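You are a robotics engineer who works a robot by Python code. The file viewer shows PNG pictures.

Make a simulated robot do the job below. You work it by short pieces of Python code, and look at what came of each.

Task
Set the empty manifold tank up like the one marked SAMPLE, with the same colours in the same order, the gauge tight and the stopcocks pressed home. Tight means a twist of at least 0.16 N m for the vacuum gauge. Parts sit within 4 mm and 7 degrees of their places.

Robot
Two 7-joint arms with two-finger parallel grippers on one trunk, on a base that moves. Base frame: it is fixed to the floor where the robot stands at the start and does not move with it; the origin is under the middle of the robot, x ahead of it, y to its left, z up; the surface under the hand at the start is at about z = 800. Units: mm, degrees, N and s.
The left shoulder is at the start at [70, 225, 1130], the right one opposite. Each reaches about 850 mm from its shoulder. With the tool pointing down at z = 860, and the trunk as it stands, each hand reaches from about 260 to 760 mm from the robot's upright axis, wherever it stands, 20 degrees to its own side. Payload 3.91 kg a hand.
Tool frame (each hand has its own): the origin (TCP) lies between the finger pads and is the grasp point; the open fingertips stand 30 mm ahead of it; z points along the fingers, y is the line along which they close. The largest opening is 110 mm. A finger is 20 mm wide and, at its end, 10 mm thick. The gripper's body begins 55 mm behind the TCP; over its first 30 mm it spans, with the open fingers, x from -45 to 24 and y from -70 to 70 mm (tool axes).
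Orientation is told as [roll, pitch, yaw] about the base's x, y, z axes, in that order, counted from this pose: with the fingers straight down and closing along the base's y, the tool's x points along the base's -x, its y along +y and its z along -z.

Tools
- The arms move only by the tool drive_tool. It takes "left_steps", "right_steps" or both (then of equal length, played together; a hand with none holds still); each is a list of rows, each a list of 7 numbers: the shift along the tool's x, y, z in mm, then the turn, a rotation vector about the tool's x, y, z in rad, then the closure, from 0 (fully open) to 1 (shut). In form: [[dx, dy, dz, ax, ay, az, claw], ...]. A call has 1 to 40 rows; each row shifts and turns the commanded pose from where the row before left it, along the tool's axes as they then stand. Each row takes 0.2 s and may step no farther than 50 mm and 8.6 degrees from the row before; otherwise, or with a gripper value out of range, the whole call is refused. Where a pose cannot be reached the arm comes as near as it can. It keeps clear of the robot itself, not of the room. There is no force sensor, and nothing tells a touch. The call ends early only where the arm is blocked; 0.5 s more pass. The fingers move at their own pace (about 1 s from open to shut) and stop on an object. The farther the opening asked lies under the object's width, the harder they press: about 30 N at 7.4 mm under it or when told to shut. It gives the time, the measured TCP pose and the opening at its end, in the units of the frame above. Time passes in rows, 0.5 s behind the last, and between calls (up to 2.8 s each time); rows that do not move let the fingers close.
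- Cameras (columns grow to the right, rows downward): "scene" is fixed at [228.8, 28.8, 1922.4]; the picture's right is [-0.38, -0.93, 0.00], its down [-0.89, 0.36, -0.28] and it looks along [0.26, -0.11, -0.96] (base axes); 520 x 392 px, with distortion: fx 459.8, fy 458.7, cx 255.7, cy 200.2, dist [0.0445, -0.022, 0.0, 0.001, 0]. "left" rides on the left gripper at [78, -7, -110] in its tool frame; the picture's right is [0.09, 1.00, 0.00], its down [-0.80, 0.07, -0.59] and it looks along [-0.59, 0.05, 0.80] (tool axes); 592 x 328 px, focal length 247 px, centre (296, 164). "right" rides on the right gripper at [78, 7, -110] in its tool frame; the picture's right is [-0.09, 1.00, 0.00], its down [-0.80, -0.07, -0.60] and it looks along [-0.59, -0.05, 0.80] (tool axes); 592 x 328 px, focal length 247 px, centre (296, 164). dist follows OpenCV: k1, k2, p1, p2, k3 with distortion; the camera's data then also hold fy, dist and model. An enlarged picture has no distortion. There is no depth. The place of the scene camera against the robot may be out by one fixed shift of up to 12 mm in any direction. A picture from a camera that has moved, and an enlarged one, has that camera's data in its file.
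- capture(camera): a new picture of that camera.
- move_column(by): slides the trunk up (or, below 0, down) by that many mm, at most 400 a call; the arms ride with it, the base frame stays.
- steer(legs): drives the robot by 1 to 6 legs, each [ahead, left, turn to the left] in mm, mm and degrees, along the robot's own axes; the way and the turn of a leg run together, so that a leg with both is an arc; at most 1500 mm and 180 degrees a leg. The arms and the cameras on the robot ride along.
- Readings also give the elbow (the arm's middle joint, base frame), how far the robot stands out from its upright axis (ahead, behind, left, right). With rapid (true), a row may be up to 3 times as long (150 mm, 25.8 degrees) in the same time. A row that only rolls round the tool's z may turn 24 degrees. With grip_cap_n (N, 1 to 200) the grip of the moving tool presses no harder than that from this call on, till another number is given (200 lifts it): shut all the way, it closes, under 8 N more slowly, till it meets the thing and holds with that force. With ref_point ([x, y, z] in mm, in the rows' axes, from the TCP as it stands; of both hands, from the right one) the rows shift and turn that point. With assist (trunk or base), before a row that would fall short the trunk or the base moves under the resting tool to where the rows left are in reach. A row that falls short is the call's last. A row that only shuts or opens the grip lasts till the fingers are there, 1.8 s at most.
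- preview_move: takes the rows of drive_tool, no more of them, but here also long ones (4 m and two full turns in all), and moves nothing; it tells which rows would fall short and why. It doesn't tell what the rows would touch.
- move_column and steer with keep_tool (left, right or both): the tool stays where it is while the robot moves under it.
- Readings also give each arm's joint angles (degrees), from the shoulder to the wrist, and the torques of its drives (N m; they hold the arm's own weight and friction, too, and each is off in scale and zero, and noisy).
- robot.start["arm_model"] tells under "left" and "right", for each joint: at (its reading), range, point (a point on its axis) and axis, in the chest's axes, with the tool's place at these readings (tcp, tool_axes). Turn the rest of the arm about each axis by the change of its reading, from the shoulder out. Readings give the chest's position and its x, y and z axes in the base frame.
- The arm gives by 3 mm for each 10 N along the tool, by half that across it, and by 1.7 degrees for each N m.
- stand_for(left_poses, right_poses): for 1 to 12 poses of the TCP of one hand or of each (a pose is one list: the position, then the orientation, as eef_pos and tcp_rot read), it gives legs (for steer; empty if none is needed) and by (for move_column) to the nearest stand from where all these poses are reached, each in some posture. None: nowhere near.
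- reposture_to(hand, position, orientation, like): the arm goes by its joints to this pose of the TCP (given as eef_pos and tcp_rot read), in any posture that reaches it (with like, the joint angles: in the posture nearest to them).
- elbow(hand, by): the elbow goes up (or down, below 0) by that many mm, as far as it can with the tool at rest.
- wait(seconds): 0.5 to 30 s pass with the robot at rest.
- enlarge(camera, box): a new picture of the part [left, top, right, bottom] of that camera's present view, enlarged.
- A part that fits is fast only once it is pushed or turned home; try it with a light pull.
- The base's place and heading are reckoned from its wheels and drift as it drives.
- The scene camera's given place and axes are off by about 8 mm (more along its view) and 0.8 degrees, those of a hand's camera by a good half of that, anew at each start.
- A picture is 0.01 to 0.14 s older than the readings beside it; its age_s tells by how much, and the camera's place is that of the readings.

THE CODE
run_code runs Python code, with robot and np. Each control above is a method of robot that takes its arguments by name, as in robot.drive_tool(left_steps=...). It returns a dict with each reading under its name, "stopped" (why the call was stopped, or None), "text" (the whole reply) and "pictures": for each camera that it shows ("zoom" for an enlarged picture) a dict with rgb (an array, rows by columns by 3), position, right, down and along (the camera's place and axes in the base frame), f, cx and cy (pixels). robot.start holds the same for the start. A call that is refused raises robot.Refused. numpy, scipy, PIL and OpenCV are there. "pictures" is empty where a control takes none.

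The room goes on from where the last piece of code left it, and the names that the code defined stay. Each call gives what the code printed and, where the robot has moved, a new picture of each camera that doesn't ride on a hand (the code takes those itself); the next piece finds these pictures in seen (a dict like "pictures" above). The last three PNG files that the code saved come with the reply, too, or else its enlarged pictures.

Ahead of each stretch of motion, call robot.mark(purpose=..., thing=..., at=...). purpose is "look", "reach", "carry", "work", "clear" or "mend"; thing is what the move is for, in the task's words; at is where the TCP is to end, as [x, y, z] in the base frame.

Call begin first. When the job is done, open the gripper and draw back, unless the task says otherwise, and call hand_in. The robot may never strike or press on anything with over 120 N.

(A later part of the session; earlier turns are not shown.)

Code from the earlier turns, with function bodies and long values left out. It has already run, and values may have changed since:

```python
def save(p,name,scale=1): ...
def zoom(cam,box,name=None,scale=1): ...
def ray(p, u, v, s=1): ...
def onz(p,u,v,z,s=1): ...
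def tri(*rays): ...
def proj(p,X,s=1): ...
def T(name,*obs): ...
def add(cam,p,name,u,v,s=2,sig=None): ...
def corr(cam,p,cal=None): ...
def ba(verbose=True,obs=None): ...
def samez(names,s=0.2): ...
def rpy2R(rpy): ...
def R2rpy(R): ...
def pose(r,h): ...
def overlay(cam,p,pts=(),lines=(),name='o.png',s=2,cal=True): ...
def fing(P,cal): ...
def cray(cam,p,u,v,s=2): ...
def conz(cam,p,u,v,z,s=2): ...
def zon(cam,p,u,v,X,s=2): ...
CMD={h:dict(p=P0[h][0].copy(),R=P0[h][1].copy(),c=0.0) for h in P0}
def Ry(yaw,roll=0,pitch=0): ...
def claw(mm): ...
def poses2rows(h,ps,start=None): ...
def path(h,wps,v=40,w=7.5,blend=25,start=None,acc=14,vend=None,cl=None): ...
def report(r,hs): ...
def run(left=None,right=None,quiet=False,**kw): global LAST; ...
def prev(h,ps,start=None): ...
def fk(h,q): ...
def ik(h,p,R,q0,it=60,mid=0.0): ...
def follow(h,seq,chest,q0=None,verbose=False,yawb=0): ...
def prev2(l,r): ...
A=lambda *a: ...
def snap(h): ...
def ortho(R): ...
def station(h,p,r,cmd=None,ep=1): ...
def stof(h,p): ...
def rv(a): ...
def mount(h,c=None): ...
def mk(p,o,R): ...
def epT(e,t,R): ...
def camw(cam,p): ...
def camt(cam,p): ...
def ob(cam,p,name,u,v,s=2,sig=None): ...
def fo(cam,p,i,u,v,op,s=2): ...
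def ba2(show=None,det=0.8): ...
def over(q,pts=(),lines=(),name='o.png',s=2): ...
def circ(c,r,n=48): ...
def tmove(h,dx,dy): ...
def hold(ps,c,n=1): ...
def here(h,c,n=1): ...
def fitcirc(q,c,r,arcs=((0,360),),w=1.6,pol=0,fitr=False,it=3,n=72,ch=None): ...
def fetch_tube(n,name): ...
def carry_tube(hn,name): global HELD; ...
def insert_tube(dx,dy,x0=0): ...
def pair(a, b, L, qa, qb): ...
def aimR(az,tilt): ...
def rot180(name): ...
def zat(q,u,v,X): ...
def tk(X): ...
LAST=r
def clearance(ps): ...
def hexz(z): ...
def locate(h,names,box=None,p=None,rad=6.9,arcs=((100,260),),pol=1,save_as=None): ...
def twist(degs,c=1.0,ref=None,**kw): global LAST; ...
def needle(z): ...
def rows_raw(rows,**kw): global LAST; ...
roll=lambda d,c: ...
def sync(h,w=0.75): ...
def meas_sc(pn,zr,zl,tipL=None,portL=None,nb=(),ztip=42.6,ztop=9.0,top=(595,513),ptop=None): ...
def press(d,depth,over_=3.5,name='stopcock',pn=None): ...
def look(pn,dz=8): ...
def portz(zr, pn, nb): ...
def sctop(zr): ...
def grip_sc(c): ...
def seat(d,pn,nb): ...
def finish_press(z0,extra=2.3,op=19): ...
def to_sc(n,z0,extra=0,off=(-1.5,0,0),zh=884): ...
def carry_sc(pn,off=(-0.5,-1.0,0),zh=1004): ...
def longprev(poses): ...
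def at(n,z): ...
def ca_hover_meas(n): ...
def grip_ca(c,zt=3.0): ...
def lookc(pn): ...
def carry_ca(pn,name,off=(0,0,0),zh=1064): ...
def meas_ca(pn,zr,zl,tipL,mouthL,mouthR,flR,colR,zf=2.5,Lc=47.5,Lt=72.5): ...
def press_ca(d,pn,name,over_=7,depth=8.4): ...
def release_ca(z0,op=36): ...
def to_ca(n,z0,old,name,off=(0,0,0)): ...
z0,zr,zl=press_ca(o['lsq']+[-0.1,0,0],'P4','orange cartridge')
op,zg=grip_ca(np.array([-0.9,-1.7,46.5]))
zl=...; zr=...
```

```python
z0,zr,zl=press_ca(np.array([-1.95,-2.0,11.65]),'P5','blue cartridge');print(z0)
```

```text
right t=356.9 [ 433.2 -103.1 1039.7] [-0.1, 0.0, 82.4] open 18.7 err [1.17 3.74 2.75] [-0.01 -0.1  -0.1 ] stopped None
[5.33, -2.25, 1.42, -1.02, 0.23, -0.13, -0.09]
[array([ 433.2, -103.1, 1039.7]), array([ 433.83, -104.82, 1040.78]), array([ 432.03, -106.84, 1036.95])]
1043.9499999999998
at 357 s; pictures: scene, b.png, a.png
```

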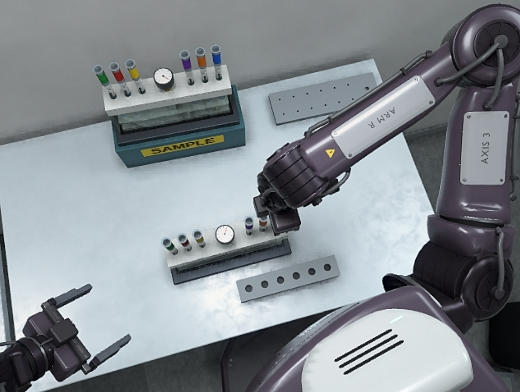

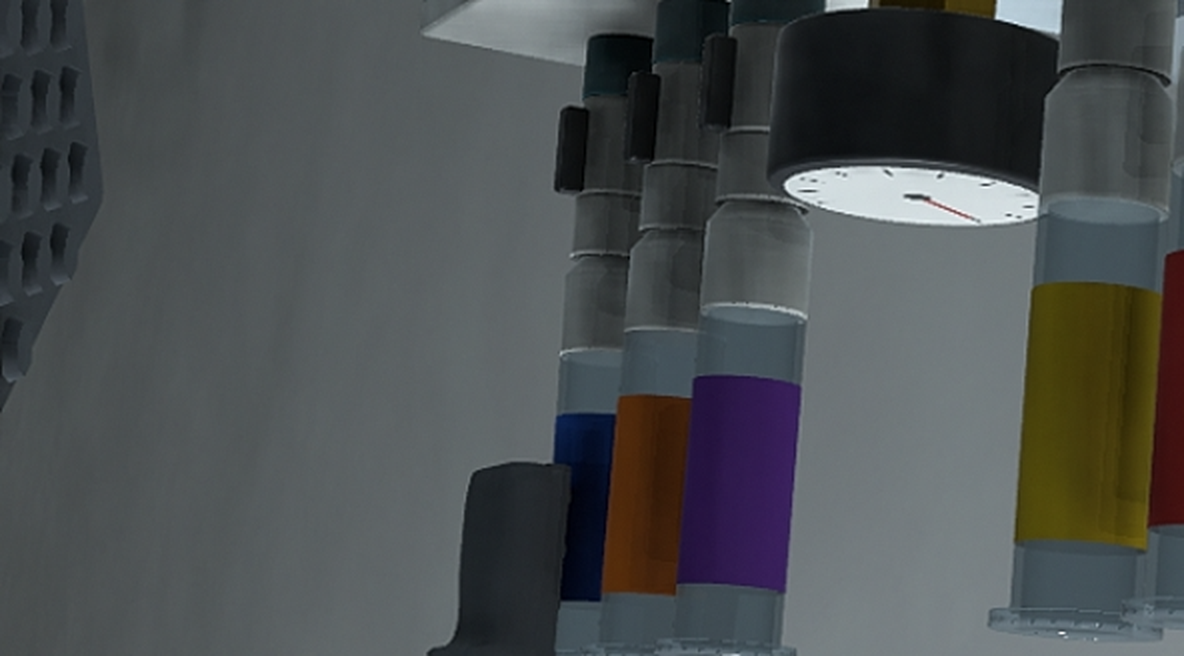

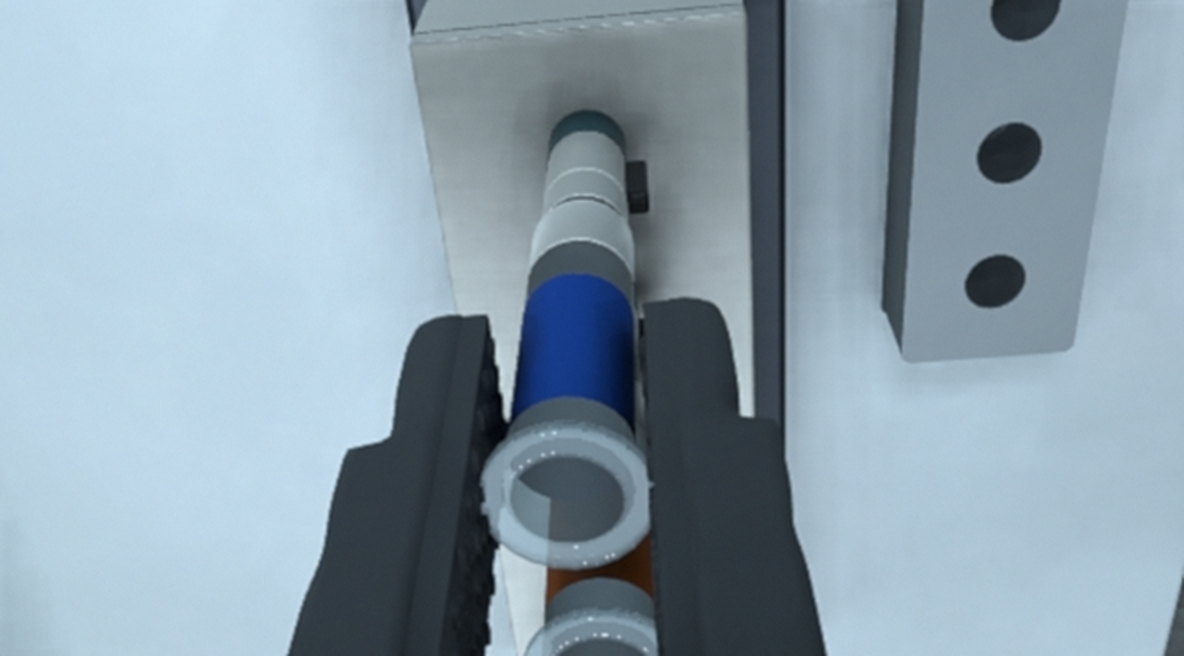

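```python
h='right';p=CMD[h]['p'].copy()
u=np.array([-0.40,0.916,0]);u/=np.linalg.norm(u);tl=np.radians(33)
zt=np.sin(tl)*u+[0,0,-np.cos(tl)];xt=-np.cos(tl)*u+[0,0,-np.sin(tl)];Rf=np.c_[xt,np.cross(zt,xt),zt]
st=dict(p=np.r_[p[:2],z0-2.3],R=CMD[h]['R'],c=claw(36))
tg=np.array([550,-240,1110.])
ps=path(h,[([p[0],p[1],1105],None),(tg,Rf)],v=36,w=6.5,blend=25,acc=11,start=st,cl=(0.0,0.35,1))
t=prev(h,ps);print(len(ps),t,clearance(ps))
if 'every row' in t and min(clearance(ps))>=22:
    robot.mark(purpose='clear',thing='blue cartridge',at=[float(a) for a in tg])
    r=release_ca(z0)
    if r['right_opening']>30:
        run(right=ps)
        pp=snap(h);station(h,pp,LAST,CMD[h],ep=2);save(pp,'a.png',2)
        pl=snap('left');station('left',pl,LAST,None,ep=2);zoom('left',[190,30,400,190],'b.png',2)
        zoom('scene',[150,195,310,300],'c.png',2)
```

```text
12 every row is in reach (144, 199)
right t=357.7 [ 433.2 -105.7 1034.5] [0.0, 0.1, 82.4] open 35.4 err [ 1.17  1.14 -7.15] [-0.1   0.01 -0.1 ] stopped None
right t=361.2 [ 548.  -239.6 1106.8] [-0.2, -32.7, 113.7] open 109.9 err [-2.   0.4 -3.2] [-0.21 -0.27  0.  ] stopped None
at 361 s; pictures: scene, a.png, b.png, c.png
```

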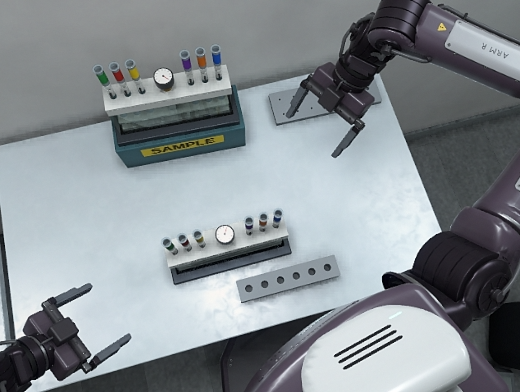

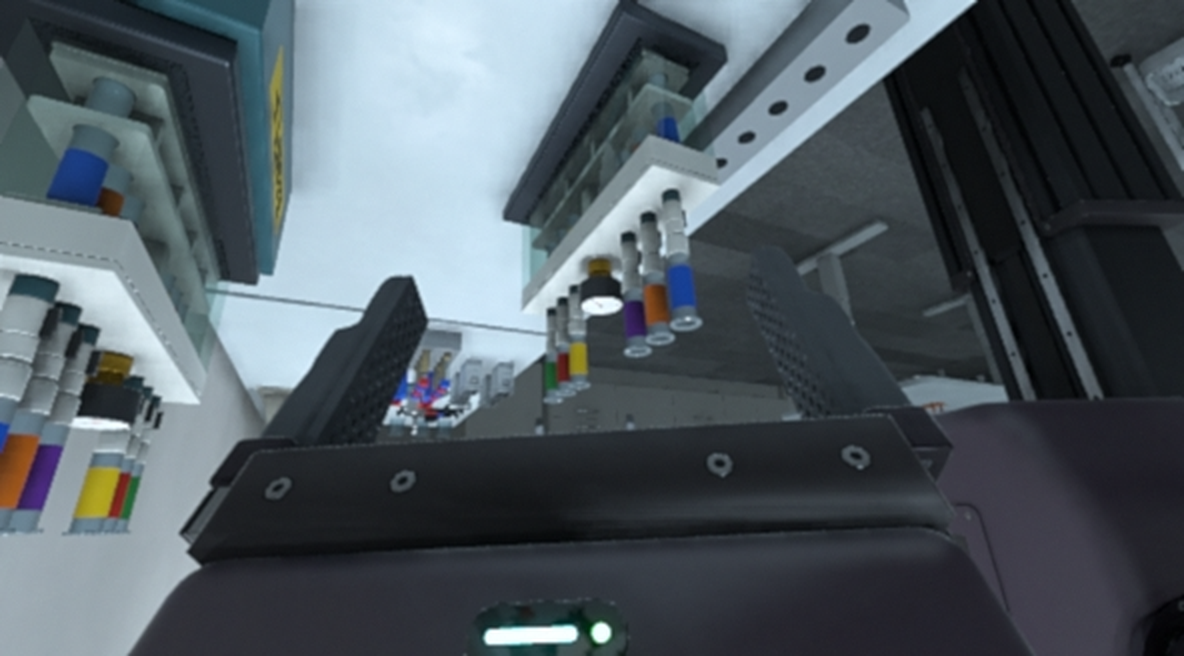

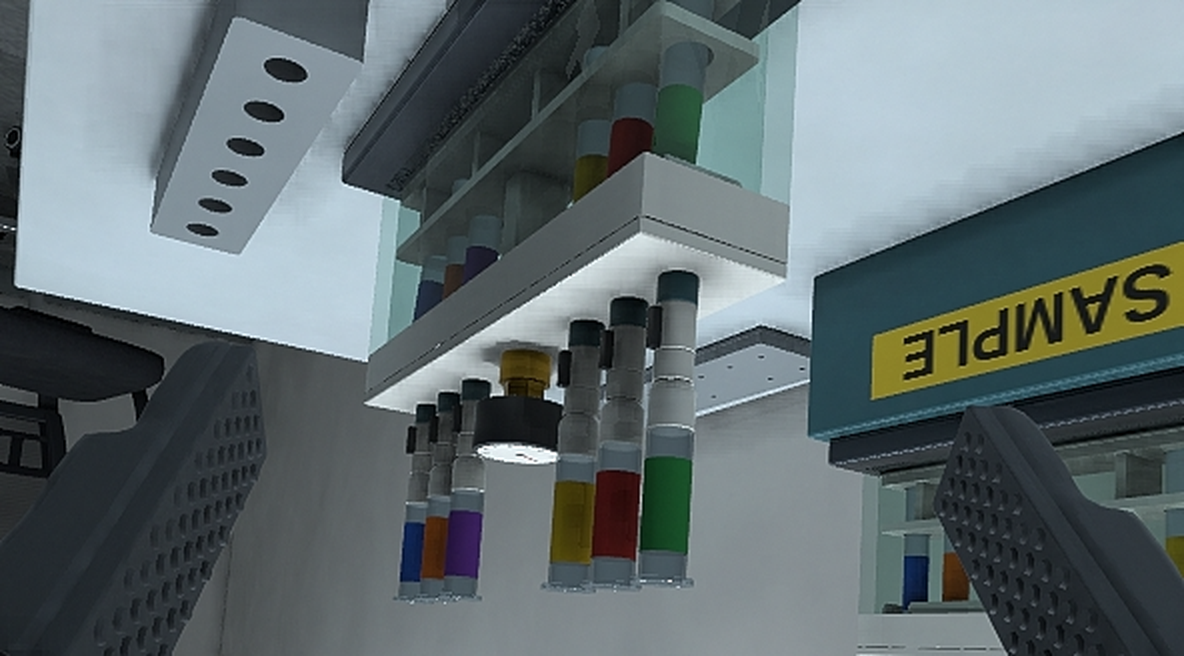

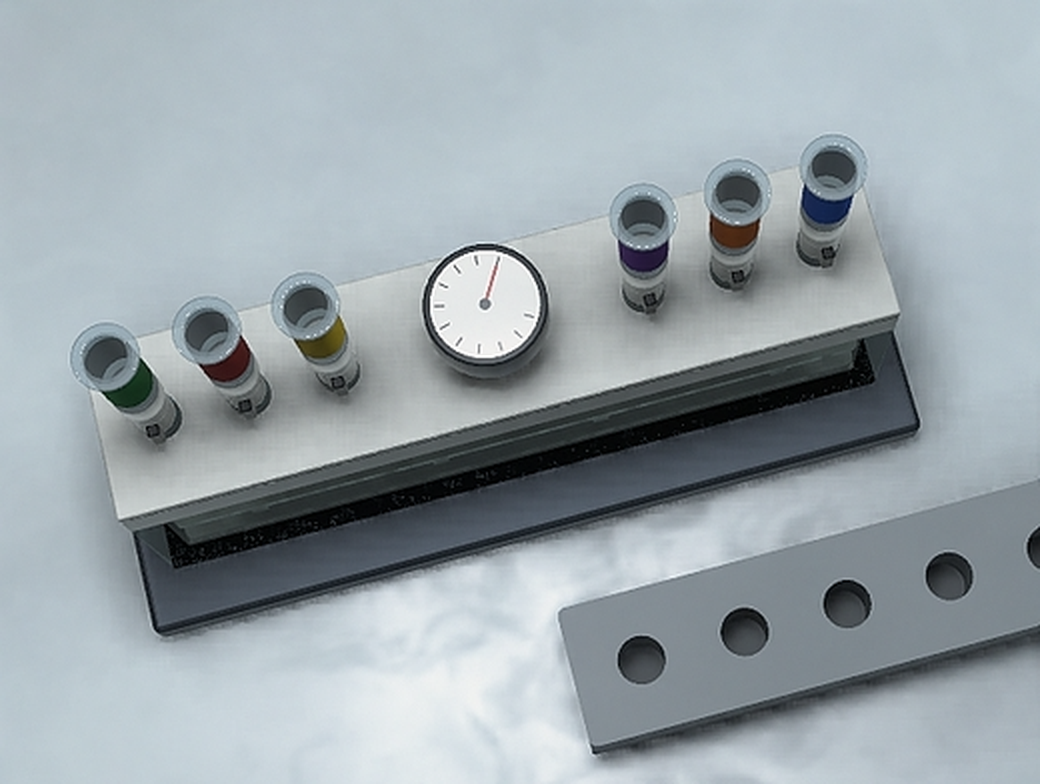

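```python
zoom('right',[268,85,368,141],'a.png',2)
zoom('right',[0,128,100,218],'b.png',2)
zoom('left',[246,88,346,144],'c.png',2);
```

```text
at 361 s; pictures: a.png, b.png, c.png
```

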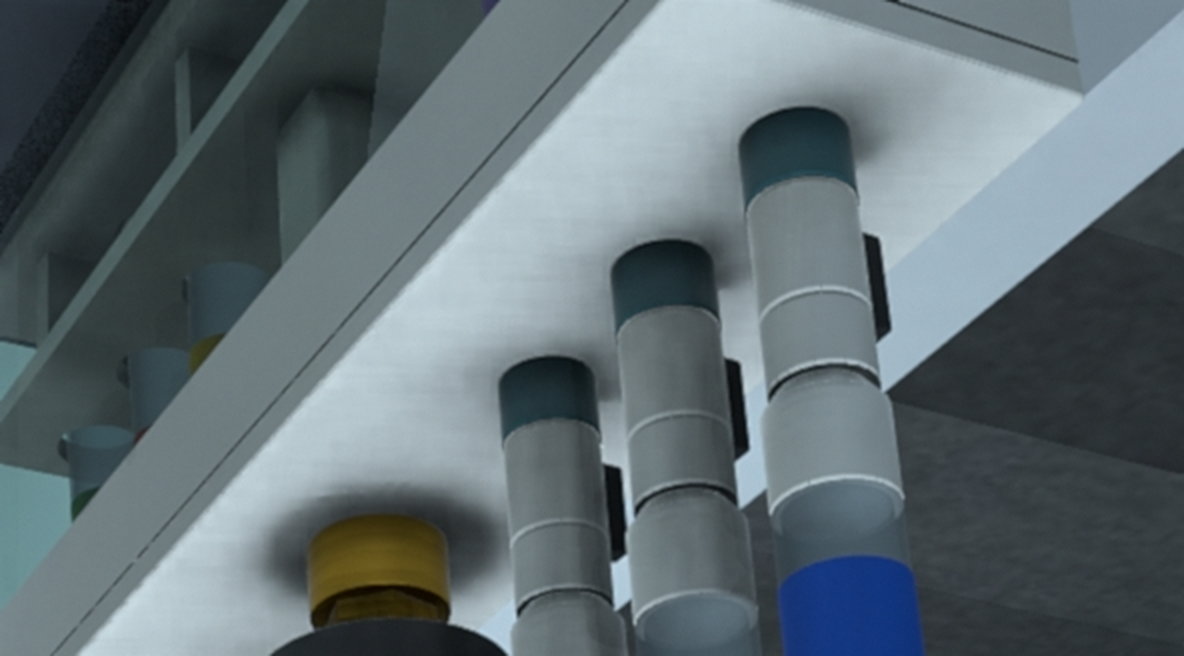

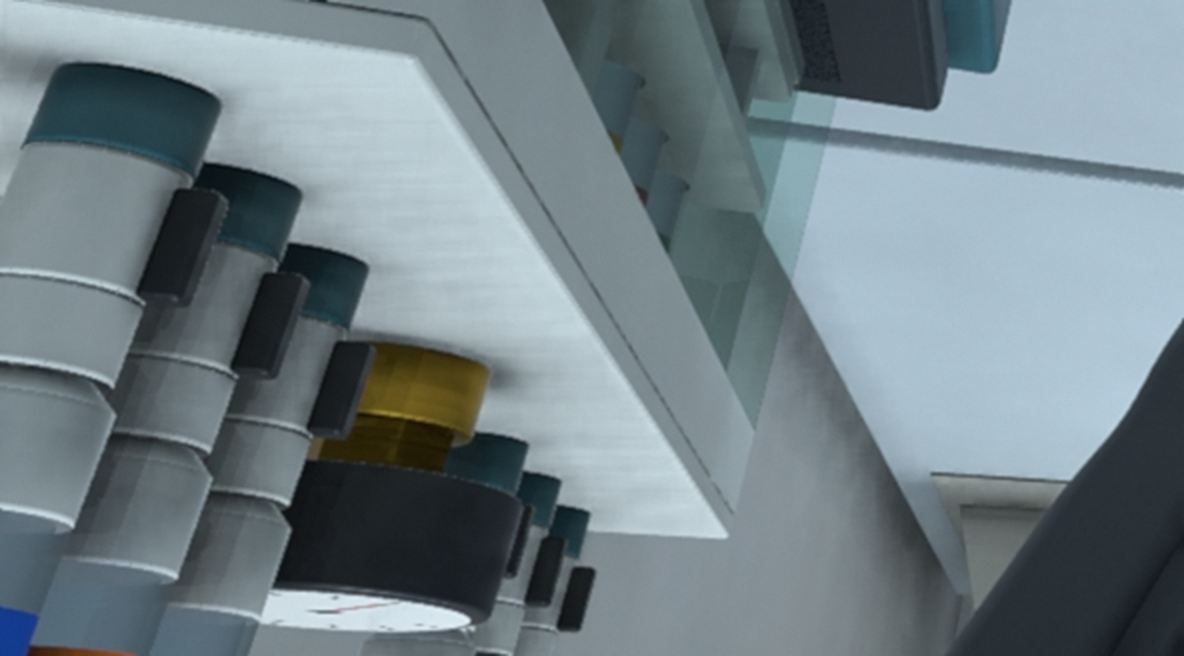

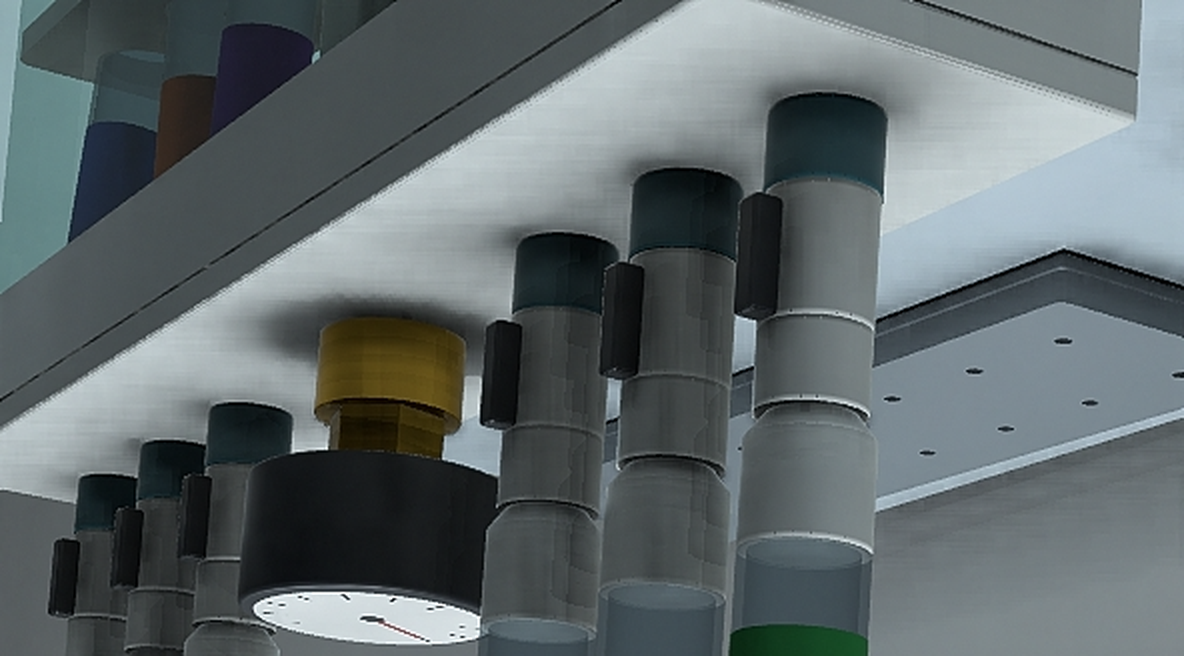

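Request:
hand_in()

```text
Handed in.
```

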